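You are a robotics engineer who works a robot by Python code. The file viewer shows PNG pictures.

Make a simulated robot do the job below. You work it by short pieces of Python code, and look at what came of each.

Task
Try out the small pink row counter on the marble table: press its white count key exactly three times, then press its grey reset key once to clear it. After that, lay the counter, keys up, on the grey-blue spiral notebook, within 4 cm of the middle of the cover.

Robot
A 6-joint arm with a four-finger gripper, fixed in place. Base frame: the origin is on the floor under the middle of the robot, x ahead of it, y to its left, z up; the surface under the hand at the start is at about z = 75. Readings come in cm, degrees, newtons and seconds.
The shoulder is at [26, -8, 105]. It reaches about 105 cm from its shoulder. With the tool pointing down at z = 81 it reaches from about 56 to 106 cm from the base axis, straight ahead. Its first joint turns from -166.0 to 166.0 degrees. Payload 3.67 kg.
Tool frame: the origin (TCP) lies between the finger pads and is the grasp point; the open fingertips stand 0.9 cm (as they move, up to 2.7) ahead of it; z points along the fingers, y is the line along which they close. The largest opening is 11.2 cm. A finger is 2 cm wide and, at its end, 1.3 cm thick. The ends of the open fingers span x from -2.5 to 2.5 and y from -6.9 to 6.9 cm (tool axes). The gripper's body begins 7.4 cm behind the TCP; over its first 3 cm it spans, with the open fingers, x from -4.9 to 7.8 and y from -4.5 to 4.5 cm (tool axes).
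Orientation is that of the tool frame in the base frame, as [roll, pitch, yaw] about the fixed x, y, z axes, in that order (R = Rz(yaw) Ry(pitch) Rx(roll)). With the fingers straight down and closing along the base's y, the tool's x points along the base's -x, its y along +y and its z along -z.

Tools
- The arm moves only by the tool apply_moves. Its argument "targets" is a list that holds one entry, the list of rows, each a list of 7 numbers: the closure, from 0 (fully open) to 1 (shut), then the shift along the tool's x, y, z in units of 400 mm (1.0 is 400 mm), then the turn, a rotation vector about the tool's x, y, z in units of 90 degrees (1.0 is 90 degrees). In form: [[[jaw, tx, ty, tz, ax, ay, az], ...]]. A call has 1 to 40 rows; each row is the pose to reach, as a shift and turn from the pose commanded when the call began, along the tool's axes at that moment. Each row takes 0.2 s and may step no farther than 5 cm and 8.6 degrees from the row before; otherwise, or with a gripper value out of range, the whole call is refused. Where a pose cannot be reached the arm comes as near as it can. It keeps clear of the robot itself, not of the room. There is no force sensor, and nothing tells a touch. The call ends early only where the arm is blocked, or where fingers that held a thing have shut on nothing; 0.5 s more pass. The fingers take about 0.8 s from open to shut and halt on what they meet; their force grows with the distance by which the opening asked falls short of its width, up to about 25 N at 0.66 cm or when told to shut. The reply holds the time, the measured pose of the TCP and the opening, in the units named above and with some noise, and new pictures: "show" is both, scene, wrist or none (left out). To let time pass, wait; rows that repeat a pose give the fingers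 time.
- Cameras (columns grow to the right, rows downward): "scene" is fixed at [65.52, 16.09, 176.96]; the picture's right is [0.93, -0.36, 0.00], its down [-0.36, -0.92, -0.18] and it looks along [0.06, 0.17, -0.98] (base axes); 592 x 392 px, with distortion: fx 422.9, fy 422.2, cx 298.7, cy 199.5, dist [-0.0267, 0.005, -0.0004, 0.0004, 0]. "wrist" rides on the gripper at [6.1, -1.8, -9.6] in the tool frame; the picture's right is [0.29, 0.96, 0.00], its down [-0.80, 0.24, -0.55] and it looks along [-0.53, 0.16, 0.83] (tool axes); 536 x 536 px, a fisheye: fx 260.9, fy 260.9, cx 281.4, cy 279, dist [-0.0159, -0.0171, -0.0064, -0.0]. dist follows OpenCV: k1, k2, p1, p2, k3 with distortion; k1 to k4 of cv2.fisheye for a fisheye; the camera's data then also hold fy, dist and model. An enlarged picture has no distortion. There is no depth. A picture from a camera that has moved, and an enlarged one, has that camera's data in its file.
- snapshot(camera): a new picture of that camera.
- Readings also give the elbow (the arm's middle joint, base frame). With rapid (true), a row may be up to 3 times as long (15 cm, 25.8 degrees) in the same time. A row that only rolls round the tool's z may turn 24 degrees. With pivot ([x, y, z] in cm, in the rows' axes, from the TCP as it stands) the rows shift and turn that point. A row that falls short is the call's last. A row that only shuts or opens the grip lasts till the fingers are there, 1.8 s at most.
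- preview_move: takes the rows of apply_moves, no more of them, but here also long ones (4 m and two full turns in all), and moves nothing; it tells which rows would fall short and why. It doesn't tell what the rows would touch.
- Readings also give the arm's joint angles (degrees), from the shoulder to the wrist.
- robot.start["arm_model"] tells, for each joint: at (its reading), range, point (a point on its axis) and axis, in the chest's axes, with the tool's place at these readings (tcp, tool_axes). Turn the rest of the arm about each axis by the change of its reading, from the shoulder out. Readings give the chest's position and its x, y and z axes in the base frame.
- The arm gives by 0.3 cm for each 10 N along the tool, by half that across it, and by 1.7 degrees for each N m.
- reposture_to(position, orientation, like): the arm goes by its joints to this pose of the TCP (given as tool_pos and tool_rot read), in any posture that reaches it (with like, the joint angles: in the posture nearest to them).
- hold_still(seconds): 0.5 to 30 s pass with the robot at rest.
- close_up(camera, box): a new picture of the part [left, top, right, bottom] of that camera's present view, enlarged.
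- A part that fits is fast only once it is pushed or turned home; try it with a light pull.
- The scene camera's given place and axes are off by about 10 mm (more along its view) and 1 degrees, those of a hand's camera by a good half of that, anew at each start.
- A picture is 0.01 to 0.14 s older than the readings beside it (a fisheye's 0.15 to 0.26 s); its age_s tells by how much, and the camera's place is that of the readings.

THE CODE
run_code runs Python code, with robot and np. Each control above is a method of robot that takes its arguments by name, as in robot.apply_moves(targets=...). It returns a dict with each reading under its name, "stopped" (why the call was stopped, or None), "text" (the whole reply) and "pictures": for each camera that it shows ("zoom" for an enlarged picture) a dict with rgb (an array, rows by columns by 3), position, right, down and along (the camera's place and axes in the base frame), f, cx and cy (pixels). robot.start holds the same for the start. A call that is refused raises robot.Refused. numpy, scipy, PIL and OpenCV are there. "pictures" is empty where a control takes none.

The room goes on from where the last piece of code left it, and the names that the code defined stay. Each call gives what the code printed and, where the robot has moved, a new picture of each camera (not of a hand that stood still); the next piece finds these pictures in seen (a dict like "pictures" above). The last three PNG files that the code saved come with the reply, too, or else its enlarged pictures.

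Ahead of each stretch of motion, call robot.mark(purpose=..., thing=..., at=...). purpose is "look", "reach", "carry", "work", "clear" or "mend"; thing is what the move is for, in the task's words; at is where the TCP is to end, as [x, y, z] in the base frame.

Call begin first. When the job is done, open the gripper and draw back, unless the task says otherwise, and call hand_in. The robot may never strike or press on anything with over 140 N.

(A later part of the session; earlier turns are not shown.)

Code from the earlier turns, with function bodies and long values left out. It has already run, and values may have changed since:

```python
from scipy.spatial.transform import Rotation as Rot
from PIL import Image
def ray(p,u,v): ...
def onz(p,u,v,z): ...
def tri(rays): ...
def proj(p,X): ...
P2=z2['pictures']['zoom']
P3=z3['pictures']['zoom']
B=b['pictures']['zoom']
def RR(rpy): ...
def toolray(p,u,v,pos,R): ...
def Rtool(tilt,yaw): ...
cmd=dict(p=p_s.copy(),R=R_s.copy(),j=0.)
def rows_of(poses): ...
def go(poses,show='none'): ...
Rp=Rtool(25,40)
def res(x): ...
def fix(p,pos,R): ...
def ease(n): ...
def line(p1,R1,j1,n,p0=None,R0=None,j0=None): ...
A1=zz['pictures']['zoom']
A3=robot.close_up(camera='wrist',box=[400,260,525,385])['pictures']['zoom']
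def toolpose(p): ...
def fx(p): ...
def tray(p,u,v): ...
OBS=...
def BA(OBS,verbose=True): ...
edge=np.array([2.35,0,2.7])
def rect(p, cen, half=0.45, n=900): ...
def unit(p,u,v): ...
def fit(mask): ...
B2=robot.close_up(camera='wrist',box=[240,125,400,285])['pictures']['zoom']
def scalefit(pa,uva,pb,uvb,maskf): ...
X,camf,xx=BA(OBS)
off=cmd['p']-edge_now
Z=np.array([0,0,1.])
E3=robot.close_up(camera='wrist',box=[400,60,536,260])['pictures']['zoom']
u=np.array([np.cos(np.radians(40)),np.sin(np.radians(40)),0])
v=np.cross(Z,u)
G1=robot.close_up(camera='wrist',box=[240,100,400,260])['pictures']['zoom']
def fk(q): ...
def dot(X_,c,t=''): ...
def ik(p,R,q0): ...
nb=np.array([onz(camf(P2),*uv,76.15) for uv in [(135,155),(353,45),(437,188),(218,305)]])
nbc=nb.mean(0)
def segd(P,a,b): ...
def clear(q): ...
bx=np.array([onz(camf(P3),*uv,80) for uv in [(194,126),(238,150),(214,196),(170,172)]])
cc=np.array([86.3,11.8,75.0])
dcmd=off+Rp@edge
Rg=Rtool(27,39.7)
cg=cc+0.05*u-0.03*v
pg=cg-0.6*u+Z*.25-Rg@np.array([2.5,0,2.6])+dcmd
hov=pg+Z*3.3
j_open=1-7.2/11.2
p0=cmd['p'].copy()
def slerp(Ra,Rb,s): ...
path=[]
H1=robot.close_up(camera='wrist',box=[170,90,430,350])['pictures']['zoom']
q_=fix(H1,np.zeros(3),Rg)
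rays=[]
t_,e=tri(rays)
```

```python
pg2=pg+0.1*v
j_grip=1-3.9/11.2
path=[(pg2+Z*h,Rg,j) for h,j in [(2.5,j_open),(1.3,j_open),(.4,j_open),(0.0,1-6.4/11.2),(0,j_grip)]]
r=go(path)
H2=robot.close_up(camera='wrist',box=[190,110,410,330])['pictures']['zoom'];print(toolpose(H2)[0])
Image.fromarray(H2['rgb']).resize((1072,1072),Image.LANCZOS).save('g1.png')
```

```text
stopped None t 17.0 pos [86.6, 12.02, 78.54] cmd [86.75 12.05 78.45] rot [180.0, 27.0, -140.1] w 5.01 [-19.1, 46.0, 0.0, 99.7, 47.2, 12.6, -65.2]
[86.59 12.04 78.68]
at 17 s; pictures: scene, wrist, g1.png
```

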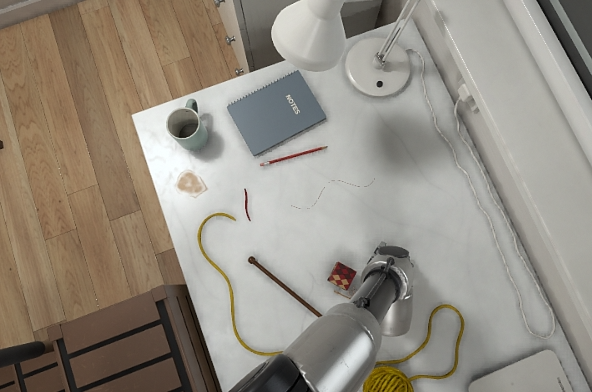

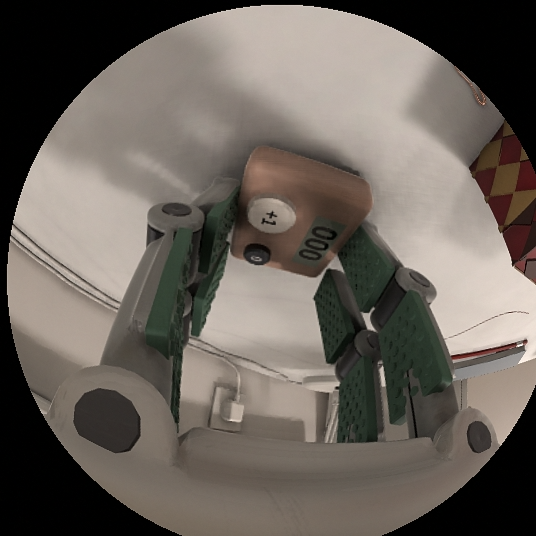

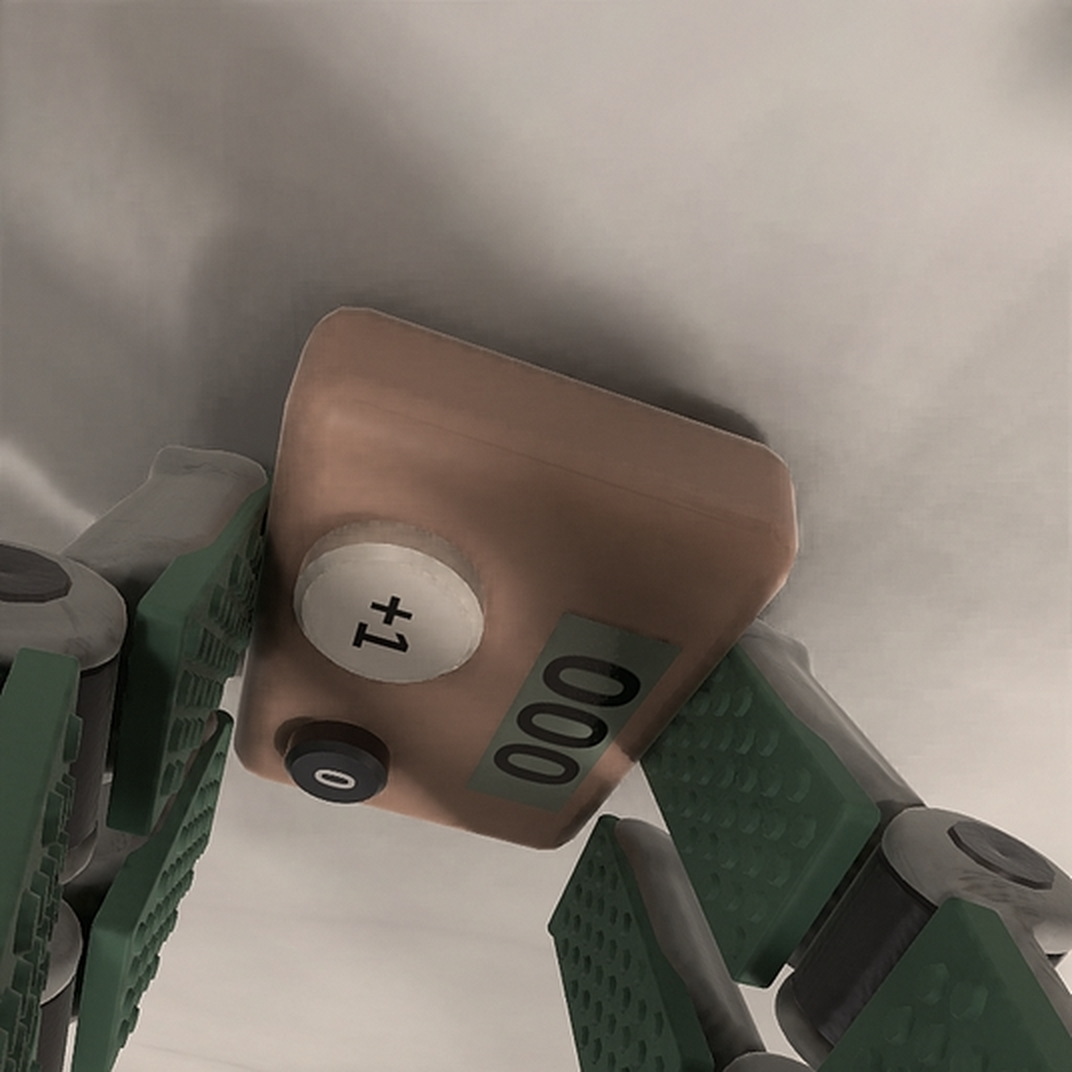

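```python
from scipy.interpolate import CubicSpline,PchipInterpolator
yawN=52;Rn=Rtool(27,yawN);un=np.array([np.cos(np.radians(yawN)),np.sin(np.radians(yawN)),0])
hold_t=Rg.T@(cg-(pg2-dcmd))   # middle of the counter's underside, tool frame
pn=nbc+[-.4,-.3,0]-Rn@hold_t+dcmd
pre=pn-un*4.5+Z*3.2
print(hold_t,pn,pre)
K=np.array([pg2,pg2+Z*2.5+[-.1,.3,0],pg2+[-1.2,3.5,5.2],pg2+[-6.5,16,5.8],pre+[2.5,-10,1.0],pre])
sK=np.r_[0,np.cumsum(np.linalg.norm(np.diff(K,axis=0),axis=1))];sp=PchipInterpolator(sK,K)
n=20;ss=ease(n)
carry=[(sp(s*sK[-1]),slerp(Rg,Rn,np.clip((s-.06)/.94,0,1)),j_grip) for s in ss]
qq=np.array(r['joint angles'])
for p,R,j in carry:
    qq,c=ik(p-dcmd,R,qq);print(p,qq.round(0),round(clear(qq),1))
print(robot.preview_move(targets=[rows_of(carry+[(pn,Rn,j_grip)])])['text'])
```

```text
[ 2.08 -0.1   3.1 ] [74.98 56.73 79.6 ] [72.21 53.18 82.8 ]
[86.75 12.05 78.83] [-19.  46.   0. 100.  46.  13. -63.] 31.2
[86.72 12.14 79.86] [-20.  45.   0. 100.  43.  13. -61.] 30.9
[86.62 12.44 81.21] [-20.  43.   0. 101.  40.  14. -57.] 30.4
[86.17 13.79 82.81] [-22.  41.   0. 101.  36.  14. -52.] 29.0
[85.4  15.94 83.69] [-25.  40.   0. 102.  33.  14. -47.] 27.0
[84.43 18.35 83.92] [-27.  40.   0. 103.  31.  13. -43.] 24.9
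[83.2  21.19 84.09] [-31.  40.   0. 103.  28.  12. -38.] 22.7
[81.81 24.33 84.21] [-34.  40.   0. 104.  23.  11. -31.] 20.6
[80.43 27.59 84.25] [-38.  40.   0. 104.  18.  10. -23.] 19.1
[79.14 30.86 84.23] [-42.  41.   0. 103.  12.   9. -15.] 18.0
[77.86 34.13 84.16] [-45.  42.   0. 103.   5.   9.  -7.] 17.3
[76.64 37.35 84.05] [-48.  43.   0. 102.  -1.   9.   1.] 15.8
[75.56 40.46 83.92] [-51.  44.   0. 100.  -6.   9.   8.] 13.9
[74.65 43.39 83.79] [-53.  45.   0.  98.  -9.  10.  12.] 12.2
[73.89 46.08 83.6 ] [-55.  47.   0.  95. -10.  12.  14.] 10.8
[73.28 48.44 83.37] [-56.  48.   0.  92. -11.  13.  16.] 9.8
[72.81 50.41 83.14] [-57.  50.   0.  89. -11.  14.  16.] 8.5
[72.48 51.9  82.96] [-58.  51.   0.  87. -11.  16.  17.] 7.6
[72.28 52.85 82.84] [-59.  52.   0.  85. -11.  16.  17.] 7.1
[72.21 53.18 82.8 ] [-59.  52.   0.  85. -11.  17.  17.] 6.9
every row is in reach
at 17 s; pictures: scene, wrist
```

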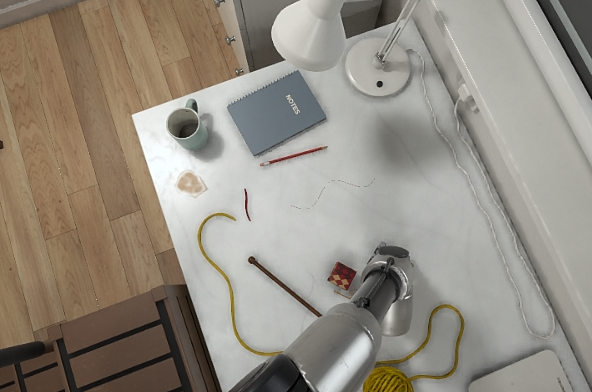

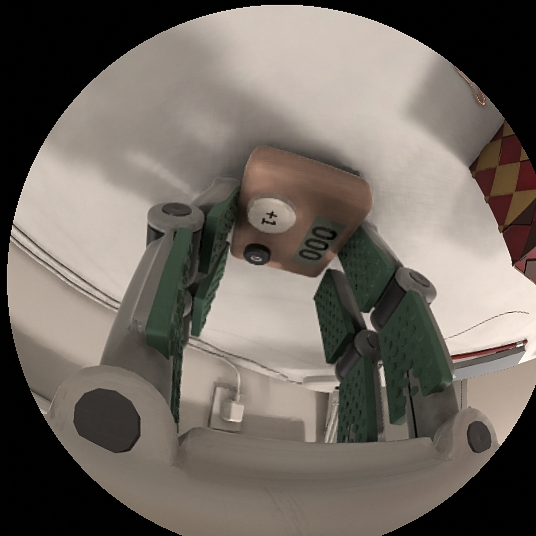

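```python
robot.mark(purpose='carry',thing='pink row counter',at=list(map(float,pn)))
r=go(carry)
N1=robot.close_up(camera='wrist',box=[190,110,410,330])['pictures']['zoom'];print(toolpose(N1)[0])
N2=robot.close_up(camera='scene',box=[200,20,380,200])['pictures']['zoom']
```

```text
stopped None t 21.5 pos [71.92, 53.2, 83.12] cmd [72.21 53.18 82.8 ] rot [179.9, 26.9, -128.3] w 5.01 [-59.2, 51.6, 0.0, 85.4, -11.9, 16.5, 18.0]
[72.07 53.32 83.09]
at 21 s; pictures: scene, wrist, 057_zoom.png, 058_zoom.png
```

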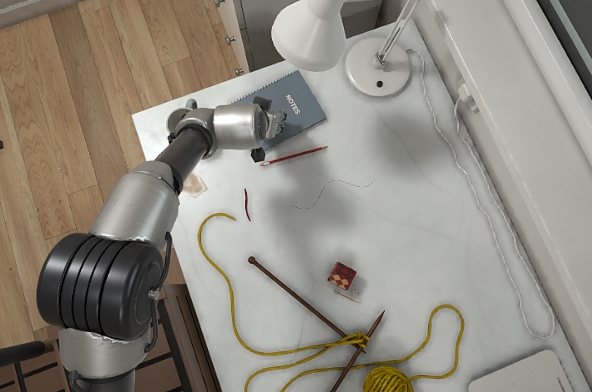

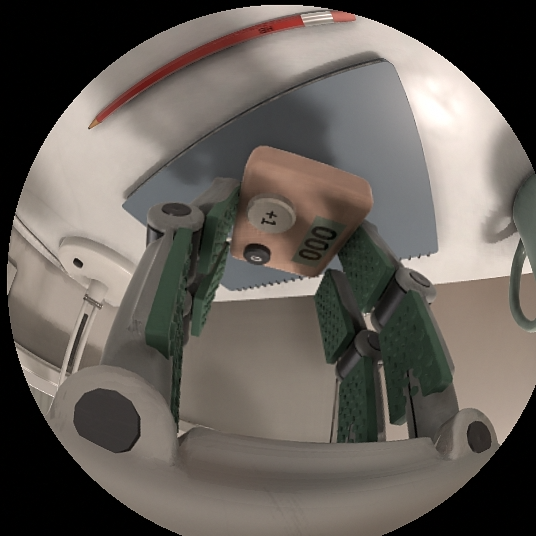

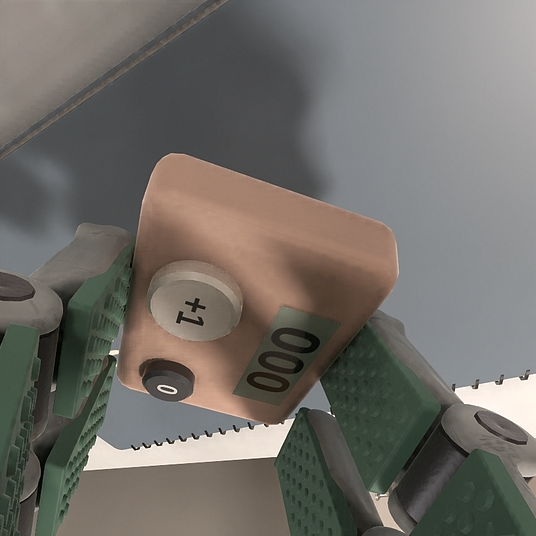

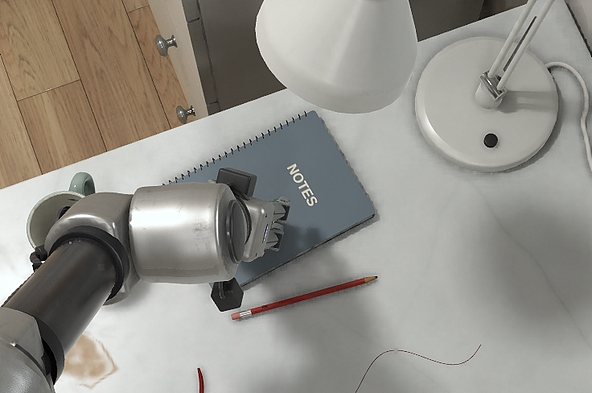

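```python
M1=robot.close_up(camera='wrist',box=[300,5,420,125])['pictures']['zoom']
M2=robot.close_up(camera='wrist',box=[385,205,475,295])['pictures']['zoom']
M3=robot.close_up(camera='wrist',box=[70,110,190,230])['pictures']['zoom']
print(proj(fx(M1),X['n1']),proj(fx(M2),X['n2']),proj(fx(M3),X['n3']),proj(fx(M3),X['pen']),proj(fx(N1),nb[1]))
```

```text
[152.84 205.42] [273.13 298.19] [362.74 437.33] [158.93 168.93] [115.8  449.26]
at 21 s; pictures: 060_zoom.png, 061_zoom.png, 062_zoom.png
```

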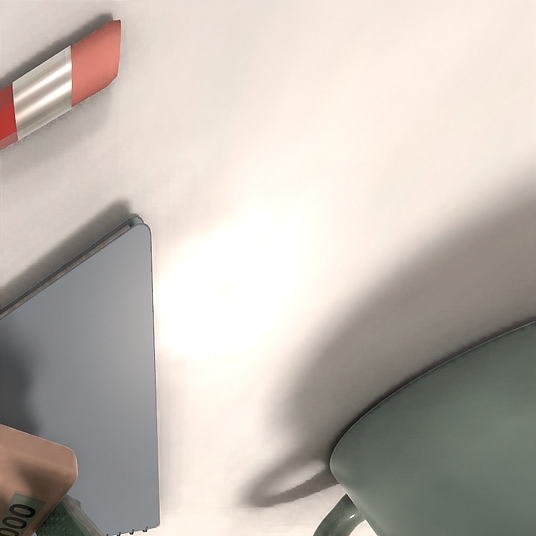

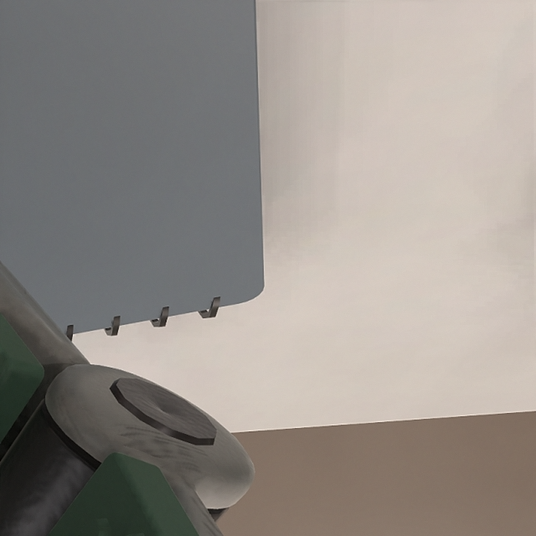

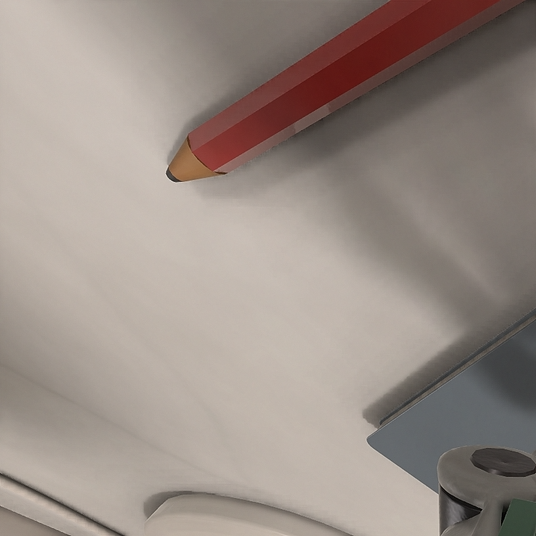

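```python
OBS['n1']=[(A3,(363,177)),(P2,(218,306)),(M1,(150,219))]
OBS['n2']=[(A3,(351,245)),(P2,(134,155)),(B,(433,105)),(M2,(264,298)),(M1,(160,526))]
OBS['n3']=[(A3,(31,222)),(P2,(437,188)),(M3,(364,440))]
OBS['n4']=[(P2,(353,45)),(N1,(117,451))]
OBS['pen'].append((M3,(170,178)))
X2,camf2,xx2=BA(OBS)
nb2=np.array([X2[k] for k in ('n1','n2','n3','n4')]);print(nb2.mean(0))
print('tcp now',camf2(N1)['position']-Rn@xx2[:3],cmd['p'])
```

```text
cost 14.971174063308364 hand [ 5.29 -1.72 -8.47 -0.11 -0.15 -0.25] scene [-0.12  0.51  0.62  0.08 -0.12  0.2 ]
[[-0.    0.02  0.04  0.09 -0.01  0.04]
 [-0.02 -0.01  0.01  0.01  0.02  0.01]
 [ 0.09 -0.08 -0.06 -0.09 -0.07 -0.06]
 [-0.07  0.06  0.01  0.01  0.01  0.  ]]
white [86.19 10.3  76.98] [0.07 0.07 0.14]
grey [88.45 12.16 76.98] [0.08 0.08 0.14]
d1 [84.77 11.32 76.58] [0.06 0.08 0.13]
d2 [83.93 12.25 76.7 ] [0.06 0.08 0.12]
d3 [86.52 14.39 76.75] [0.07 0.09 0.13]
d4 [87.37 13.46 76.65] [0.07 0.08 0.14]
n1 [65.79 48.12 76.08] [0.07 0.08 0.13]
n2 [63.64 63.   75.95] [0.08 0.2  0.15]
n3 [86.58 51.04 75.97] [0.1  0.09 0.1 ]
pen [84.01 43.94 75.24] [0.08 0.07 0.08]
thr [70.07 33.17 74.92] [0.07 0.15 0.13]
darn [77.01  5.55 74.97] [0.13 0.12 0.24]
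ndl [81.35  2.03 76.51] [0.14 0.11 0.24]
n4 [84.56 65.72 76.12] [0.15 0.19 0.16]
[75.14 56.97 76.03]
tcp now [72.04 53.32 83.11] [72.21 53.18 82.8 ]
at 21 s; pictures: none, as the robot has not moved
```

```python
pn2=np.array([pn[0]+.15,pn[1]+.15,79.36])
d_=pn2-cmd['p'];p0=cmd['p'].copy()
path=[]
for s,h in [(.15,3.1),(.5,2.3),(.85,1.4),(1,.7),(1,.25),(1,0)]:
    p=p0+d_*s;p[2]=pn2[2]+h;path.append((p,Rn,j_grip))
print([round(clear(ik(p-dcmd,R,np.array(r['joint angles']))[0]),1) for p,R,j in path])
r=go(path)
Q1=robot.close_up(camera='wrist',box=[190,110,410,330])['pictures']['zoom'];print(toolpose(Q1)[0])
Q2=robot.close_up(camera='scene',box=[200,20,380,200])['pictures']['zoom']
```

```text
[np.float64(6.3), np.float64(4.9), np.float64(3.8), np.float64(3.5), np.float64(3.7), np.float64(3.8)]
stopped None t 22.9 pos [74.96, 56.92, 79.95] cmd [75.13 56.88 79.36] rot [180.0, 26.9, -127.8] w 5.01 [-58.7, 60.3, 0.0, 71.6, -8.2, 21.4, 13.5]
[74.96 56.95 79.87]
at 23 s; pictures: scene, wrist, 064_zoom.png, 065_zoom.png
```

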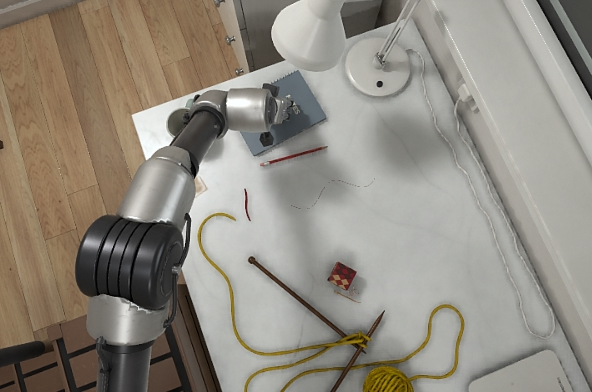

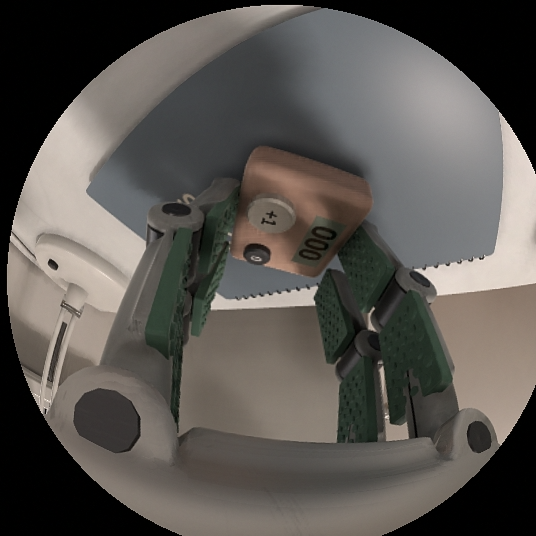

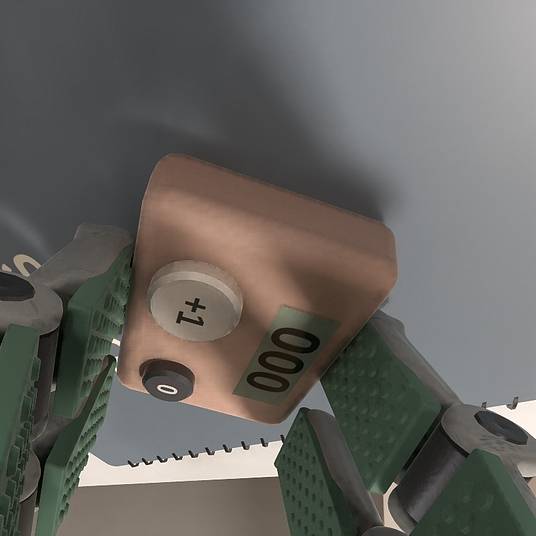

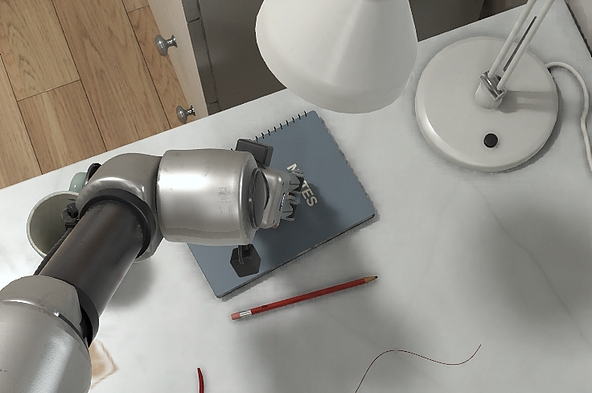

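```python
ub=np.array([np.cos(np.radians(62)),np.sin(np.radians(62)),0])
end=pn2-ub*17+Z*10
robot.mark(purpose='clear',thing='pink row counter',at=list(map(float,end)))
jo=1-7.8/11.2
K=np.array([pn2,pn2-un*3+Z*2.6,pn2-un*3-ub*5+Z*6,end]);sK=np.r_[0,np.cumsum(np.linalg.norm(np.diff(K,axis=0),axis=1))];sp=PchipInterpolator(sK,K)
Re=Rtool(15,yawN)
path=[(pn2,Rn,jo)]+[(sp(s*sK[-1]),slerp(Rn,Re,np.clip((s-.2)/.8,0,1)),jo*(1-np.clip(s*1.6,0,1))) for s in ease(10)]
qq=np.array(r['joint angles']);cl=[]
for p,R,j in path:
    qq,c=ik(p-dcmd,R,qq);cl.append((round(float(clear(qq)),1),round(qq[5])))
print(cl)
assert min(c for c,_ in cl)>3 and min(a for _,a in cl)>5
r=go(path)
F1=robot.close_up(camera='scene',box=[215,55,345,185])['pictures']['zoom']
F2=robot.close_up(camera='scene',box=[245,80,310,145])['pictures']['zoom']
```

```text
[(3.8, 21), (4.0, 21), (4.5, 20), (5.6, 19), (6.8, 21), (8.3, 23), (9.4, 25), (10.6, 27), (11.7, 28), (12.6, 29), (13.0, 29)]
stopped None t 26.1 pos [66.94, 41.83, 89.61] cmd [67.15 41.87 89.36] rot [179.9, 15.2, -128.2] w 11.17 [-57.3, 36.6, 0.0, 99.4, -3.0, 28.8, 7.9]
at 26 s; pictures: scene, wrist, 068_zoom.png, 069_zoom.png
```

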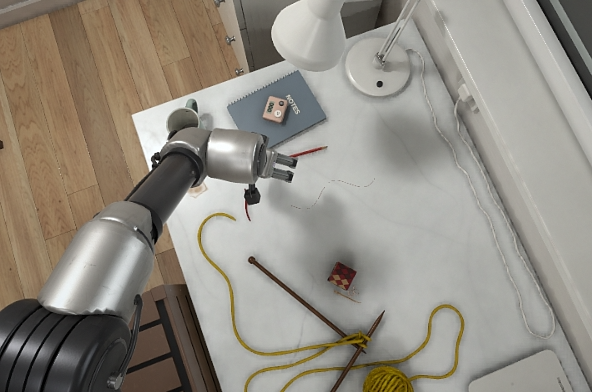

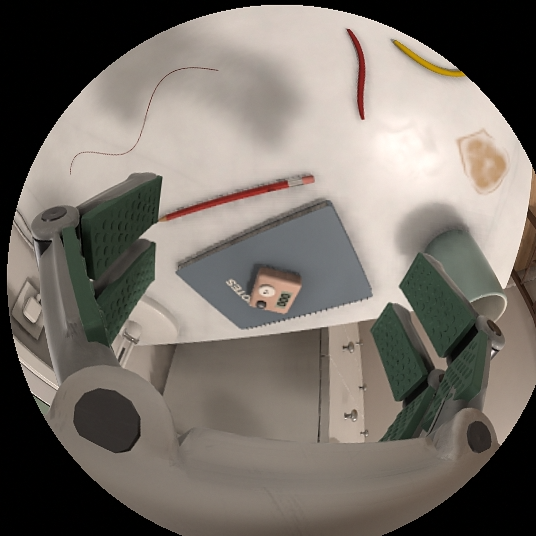

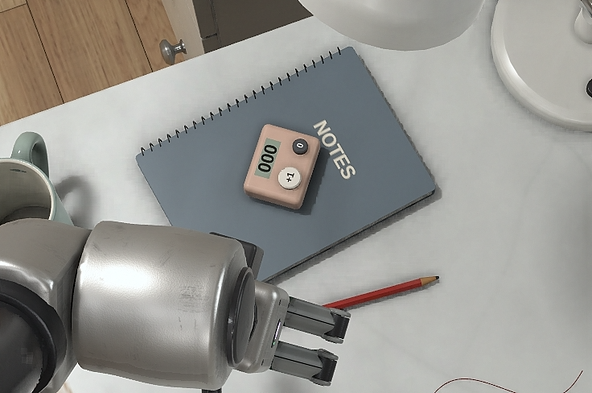

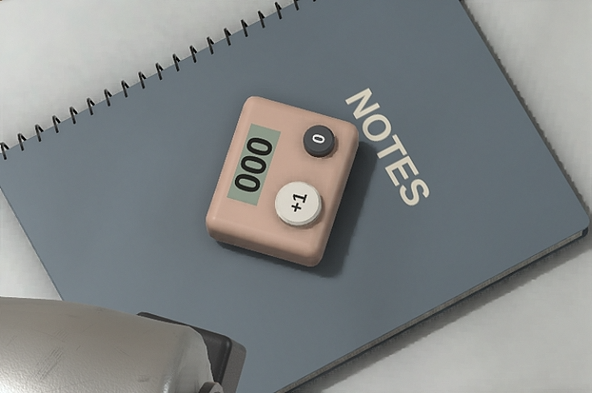

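```python
c_=np.mean([onz(camf2(F2),*uv,77.5) for uv in [(247,93),(362,123),(321,260),(204,229)]],0)
print(c_,nb2.mean(0),np.linalg.norm((c_-nb2.mean(0))[:2]))
```

```text
[74.99 57.18 77.5 ] [75.14 56.97 76.03] 0.26183132968015266
at 26 s; pictures: none, as the robot has not moved
```

Request:
hand_in()

```text
Handed in.
```

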